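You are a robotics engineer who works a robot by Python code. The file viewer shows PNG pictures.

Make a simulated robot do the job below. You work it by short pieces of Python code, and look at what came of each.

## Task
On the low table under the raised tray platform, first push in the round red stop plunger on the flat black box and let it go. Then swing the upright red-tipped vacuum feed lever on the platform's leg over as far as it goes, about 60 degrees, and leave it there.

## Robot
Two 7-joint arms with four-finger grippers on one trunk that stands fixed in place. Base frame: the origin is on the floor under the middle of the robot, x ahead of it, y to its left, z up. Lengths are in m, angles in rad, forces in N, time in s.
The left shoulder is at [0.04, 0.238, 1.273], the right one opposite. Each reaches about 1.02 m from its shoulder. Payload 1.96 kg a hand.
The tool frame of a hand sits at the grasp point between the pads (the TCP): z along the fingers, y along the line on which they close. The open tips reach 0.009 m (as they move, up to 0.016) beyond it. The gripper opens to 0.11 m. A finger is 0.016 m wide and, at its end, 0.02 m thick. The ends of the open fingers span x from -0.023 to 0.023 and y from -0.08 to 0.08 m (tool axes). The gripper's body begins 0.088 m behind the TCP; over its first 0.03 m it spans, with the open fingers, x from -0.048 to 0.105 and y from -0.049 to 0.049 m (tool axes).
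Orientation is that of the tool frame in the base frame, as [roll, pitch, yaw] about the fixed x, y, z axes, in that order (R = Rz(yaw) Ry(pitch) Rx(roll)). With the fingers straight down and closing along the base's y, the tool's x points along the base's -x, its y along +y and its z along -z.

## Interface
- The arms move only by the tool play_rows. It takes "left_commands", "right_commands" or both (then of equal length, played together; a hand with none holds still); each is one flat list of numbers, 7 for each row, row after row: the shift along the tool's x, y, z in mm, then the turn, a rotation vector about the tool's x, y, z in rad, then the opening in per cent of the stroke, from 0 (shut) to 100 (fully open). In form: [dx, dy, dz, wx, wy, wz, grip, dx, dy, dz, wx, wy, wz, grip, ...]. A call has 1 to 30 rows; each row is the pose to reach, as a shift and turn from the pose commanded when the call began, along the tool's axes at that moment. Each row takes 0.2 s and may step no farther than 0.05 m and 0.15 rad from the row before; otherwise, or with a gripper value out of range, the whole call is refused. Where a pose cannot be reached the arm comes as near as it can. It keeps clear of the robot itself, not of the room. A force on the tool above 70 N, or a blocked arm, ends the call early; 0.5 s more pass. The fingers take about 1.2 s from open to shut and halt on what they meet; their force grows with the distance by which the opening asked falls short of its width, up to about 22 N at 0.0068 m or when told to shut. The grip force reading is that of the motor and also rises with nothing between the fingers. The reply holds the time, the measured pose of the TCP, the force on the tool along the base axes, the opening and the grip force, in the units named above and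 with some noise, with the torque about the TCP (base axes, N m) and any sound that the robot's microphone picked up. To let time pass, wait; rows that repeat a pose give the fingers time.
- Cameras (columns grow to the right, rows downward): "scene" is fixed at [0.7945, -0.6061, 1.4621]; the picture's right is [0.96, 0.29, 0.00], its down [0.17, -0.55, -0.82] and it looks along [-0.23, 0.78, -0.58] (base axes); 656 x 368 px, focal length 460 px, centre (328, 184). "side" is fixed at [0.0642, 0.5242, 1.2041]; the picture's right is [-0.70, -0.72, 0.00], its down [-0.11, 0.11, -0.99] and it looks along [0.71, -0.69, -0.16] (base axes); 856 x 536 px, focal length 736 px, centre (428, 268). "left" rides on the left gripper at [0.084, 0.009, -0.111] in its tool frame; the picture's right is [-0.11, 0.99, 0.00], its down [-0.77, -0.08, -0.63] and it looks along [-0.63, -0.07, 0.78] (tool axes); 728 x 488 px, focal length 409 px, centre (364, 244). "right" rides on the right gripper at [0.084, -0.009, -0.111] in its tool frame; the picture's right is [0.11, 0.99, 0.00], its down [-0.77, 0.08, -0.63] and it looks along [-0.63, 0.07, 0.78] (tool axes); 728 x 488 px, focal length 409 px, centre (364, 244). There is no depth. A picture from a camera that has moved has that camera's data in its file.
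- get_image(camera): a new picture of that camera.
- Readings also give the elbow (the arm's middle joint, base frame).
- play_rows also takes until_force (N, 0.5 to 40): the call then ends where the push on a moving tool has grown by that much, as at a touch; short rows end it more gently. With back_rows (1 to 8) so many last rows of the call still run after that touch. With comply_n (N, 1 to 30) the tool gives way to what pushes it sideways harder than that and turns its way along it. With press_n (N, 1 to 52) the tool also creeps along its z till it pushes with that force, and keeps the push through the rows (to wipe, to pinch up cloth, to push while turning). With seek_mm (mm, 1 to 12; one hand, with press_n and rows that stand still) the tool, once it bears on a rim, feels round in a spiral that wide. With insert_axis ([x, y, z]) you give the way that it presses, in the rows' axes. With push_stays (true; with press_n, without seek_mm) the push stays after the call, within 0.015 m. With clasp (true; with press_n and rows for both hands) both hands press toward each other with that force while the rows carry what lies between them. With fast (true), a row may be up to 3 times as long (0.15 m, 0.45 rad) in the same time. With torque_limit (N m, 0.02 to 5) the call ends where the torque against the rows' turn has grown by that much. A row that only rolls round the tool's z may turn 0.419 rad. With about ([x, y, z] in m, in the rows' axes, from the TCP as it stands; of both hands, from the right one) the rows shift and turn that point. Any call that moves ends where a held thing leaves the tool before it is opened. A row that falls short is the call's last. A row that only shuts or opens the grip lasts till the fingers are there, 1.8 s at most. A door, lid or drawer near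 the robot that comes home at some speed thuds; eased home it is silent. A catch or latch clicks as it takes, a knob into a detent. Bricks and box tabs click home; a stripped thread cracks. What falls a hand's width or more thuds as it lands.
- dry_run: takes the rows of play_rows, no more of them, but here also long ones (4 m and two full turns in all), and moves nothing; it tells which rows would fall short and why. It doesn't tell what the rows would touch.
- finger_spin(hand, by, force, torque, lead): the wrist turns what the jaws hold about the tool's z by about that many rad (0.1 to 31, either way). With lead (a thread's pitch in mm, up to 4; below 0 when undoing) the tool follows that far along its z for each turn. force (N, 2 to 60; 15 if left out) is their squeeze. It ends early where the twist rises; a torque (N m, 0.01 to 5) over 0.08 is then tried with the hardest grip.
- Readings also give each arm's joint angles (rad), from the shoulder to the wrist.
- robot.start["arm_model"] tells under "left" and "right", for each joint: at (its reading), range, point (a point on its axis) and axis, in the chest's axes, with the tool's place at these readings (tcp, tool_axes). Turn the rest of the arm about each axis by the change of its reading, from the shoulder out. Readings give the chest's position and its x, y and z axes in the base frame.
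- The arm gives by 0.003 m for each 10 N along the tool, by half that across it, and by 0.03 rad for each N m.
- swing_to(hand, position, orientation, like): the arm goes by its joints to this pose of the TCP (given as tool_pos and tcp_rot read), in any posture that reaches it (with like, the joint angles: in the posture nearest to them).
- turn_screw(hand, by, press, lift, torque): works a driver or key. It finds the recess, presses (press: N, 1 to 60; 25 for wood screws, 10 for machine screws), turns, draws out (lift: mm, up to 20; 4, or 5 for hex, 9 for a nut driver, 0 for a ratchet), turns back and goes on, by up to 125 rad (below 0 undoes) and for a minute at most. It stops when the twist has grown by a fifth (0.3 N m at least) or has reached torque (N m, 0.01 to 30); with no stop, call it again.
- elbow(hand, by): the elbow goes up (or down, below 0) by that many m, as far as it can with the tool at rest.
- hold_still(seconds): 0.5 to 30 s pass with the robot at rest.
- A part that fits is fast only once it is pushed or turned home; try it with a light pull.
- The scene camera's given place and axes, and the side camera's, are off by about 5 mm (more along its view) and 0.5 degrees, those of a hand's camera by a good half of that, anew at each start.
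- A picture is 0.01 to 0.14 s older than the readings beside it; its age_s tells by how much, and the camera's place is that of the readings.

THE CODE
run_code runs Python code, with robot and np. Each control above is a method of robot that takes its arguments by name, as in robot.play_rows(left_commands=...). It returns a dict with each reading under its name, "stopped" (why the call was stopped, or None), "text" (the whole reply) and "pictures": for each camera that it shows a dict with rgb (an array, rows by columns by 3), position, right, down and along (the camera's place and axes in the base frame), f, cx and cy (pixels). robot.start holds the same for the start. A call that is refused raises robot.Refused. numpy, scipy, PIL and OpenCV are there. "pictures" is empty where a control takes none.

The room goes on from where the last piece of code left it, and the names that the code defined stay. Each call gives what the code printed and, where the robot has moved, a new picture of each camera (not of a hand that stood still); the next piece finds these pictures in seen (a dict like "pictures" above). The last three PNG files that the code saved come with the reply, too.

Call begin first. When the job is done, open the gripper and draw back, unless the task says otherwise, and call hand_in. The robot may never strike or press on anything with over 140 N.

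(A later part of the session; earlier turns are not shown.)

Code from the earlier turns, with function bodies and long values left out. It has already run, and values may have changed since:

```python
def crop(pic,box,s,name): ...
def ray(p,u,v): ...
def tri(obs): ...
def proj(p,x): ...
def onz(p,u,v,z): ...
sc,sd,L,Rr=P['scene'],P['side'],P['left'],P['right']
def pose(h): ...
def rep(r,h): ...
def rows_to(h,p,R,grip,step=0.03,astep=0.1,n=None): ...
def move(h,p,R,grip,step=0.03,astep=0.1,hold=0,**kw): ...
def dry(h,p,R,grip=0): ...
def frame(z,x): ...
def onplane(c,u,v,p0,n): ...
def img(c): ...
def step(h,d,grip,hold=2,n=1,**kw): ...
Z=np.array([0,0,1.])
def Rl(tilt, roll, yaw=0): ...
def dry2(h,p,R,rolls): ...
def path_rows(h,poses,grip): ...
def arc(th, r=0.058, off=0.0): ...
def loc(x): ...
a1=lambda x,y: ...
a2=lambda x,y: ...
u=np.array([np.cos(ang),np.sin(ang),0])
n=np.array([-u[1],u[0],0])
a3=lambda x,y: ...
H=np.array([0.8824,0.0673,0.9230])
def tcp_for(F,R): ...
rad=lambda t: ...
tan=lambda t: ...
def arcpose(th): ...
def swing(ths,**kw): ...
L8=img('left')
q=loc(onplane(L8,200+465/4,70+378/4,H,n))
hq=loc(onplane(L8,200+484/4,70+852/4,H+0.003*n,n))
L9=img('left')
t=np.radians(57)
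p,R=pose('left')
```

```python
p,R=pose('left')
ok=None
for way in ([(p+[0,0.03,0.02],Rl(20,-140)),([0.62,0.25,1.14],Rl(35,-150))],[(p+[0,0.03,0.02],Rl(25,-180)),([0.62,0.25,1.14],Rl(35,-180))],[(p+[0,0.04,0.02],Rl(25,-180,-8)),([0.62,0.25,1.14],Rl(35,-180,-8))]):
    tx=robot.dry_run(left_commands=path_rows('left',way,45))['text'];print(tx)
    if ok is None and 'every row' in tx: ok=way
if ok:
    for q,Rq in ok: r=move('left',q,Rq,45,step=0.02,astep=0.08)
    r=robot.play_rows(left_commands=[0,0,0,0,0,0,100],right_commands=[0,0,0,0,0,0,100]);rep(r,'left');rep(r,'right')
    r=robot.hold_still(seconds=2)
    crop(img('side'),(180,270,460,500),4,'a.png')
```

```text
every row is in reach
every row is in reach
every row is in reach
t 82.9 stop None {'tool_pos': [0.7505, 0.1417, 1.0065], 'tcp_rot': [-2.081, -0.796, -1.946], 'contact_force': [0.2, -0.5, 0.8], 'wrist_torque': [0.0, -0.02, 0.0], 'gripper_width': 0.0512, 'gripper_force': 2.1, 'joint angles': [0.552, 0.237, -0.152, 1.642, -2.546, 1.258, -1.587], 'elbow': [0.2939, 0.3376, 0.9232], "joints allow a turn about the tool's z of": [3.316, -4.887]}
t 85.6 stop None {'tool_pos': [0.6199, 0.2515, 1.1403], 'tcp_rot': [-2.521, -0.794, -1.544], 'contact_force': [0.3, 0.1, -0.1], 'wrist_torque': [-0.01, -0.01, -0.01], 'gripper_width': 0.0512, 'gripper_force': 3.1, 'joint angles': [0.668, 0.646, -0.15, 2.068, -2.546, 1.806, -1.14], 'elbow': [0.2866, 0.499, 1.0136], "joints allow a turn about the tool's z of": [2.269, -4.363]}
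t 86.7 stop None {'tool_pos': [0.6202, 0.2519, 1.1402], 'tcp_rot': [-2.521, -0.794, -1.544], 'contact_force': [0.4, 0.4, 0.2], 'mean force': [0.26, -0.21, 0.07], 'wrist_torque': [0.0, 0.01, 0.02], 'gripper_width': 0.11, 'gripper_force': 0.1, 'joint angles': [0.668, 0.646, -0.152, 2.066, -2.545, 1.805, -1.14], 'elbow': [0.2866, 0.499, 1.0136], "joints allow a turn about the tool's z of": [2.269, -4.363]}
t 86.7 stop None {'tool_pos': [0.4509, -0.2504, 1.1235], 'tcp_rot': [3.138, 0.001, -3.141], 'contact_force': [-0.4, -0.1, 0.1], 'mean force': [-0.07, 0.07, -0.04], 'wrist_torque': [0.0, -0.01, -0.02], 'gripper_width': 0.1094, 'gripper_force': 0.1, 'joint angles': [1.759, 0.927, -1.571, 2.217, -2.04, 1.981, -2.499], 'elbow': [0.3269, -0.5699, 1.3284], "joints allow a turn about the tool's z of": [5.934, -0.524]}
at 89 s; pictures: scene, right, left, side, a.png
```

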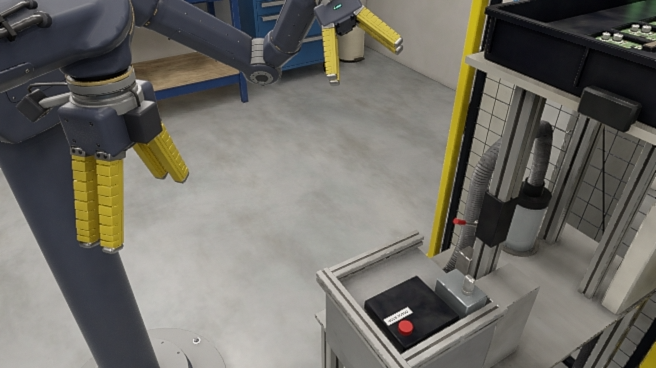

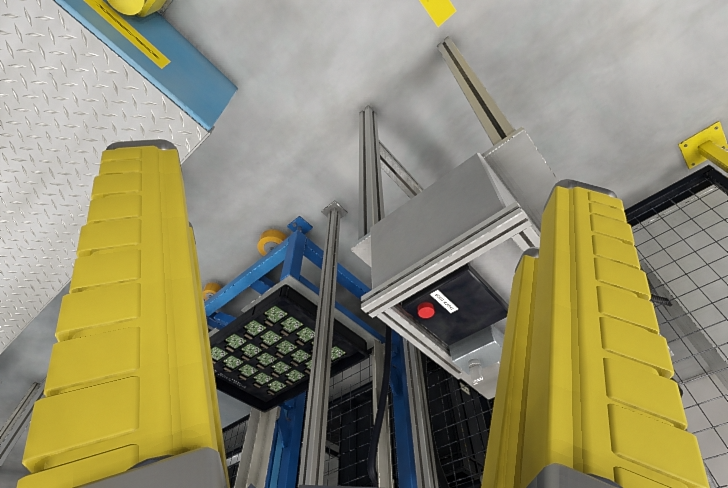

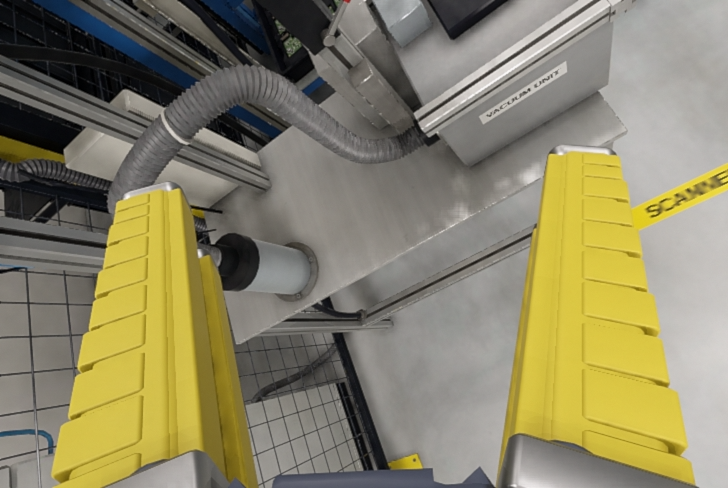

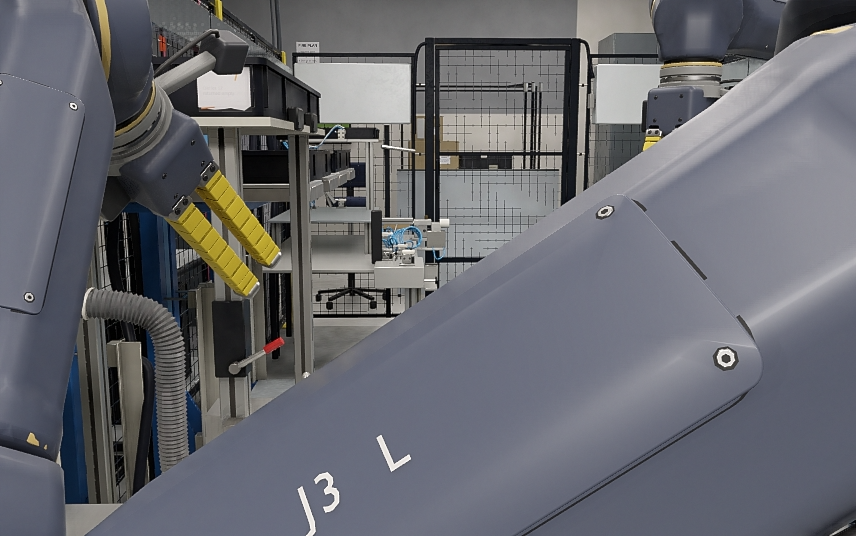

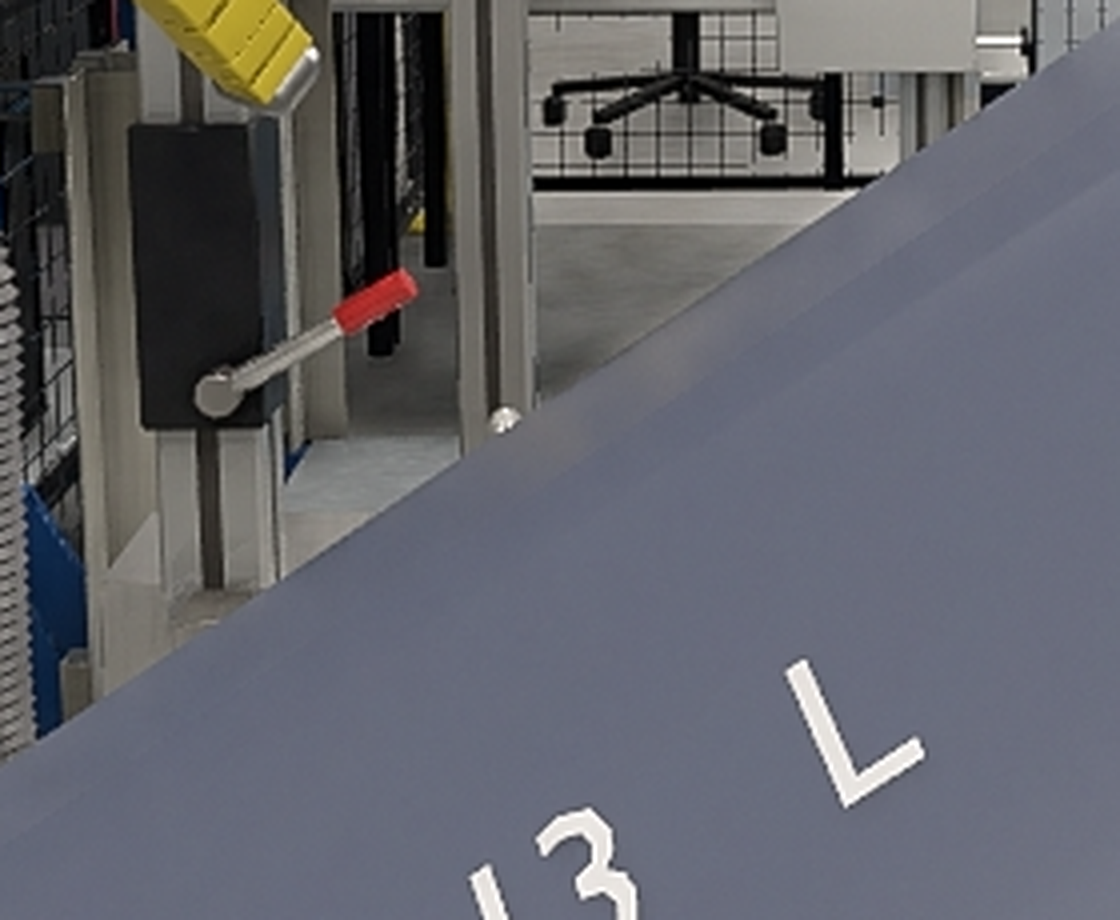

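```python
f=lambda x,y:loc(onplane(sd,180+x/4,270+y/4,H,n))
h=f(218,393)
for nm,q in (('start',f(211,176)),('end',f(411,281))):
    d=q-h;print(nm,np.round(np.degrees(np.arctan2(-d[0],d[2])),1),np.round(np.hypot(d[0],d[2]),4))
```

```text
start 0.6 0.0705
end 59.8 0.0721
at 89 s; pictures: none, as the robot has not moved
```

Request:
hand_in()

```text
Handed in.
```

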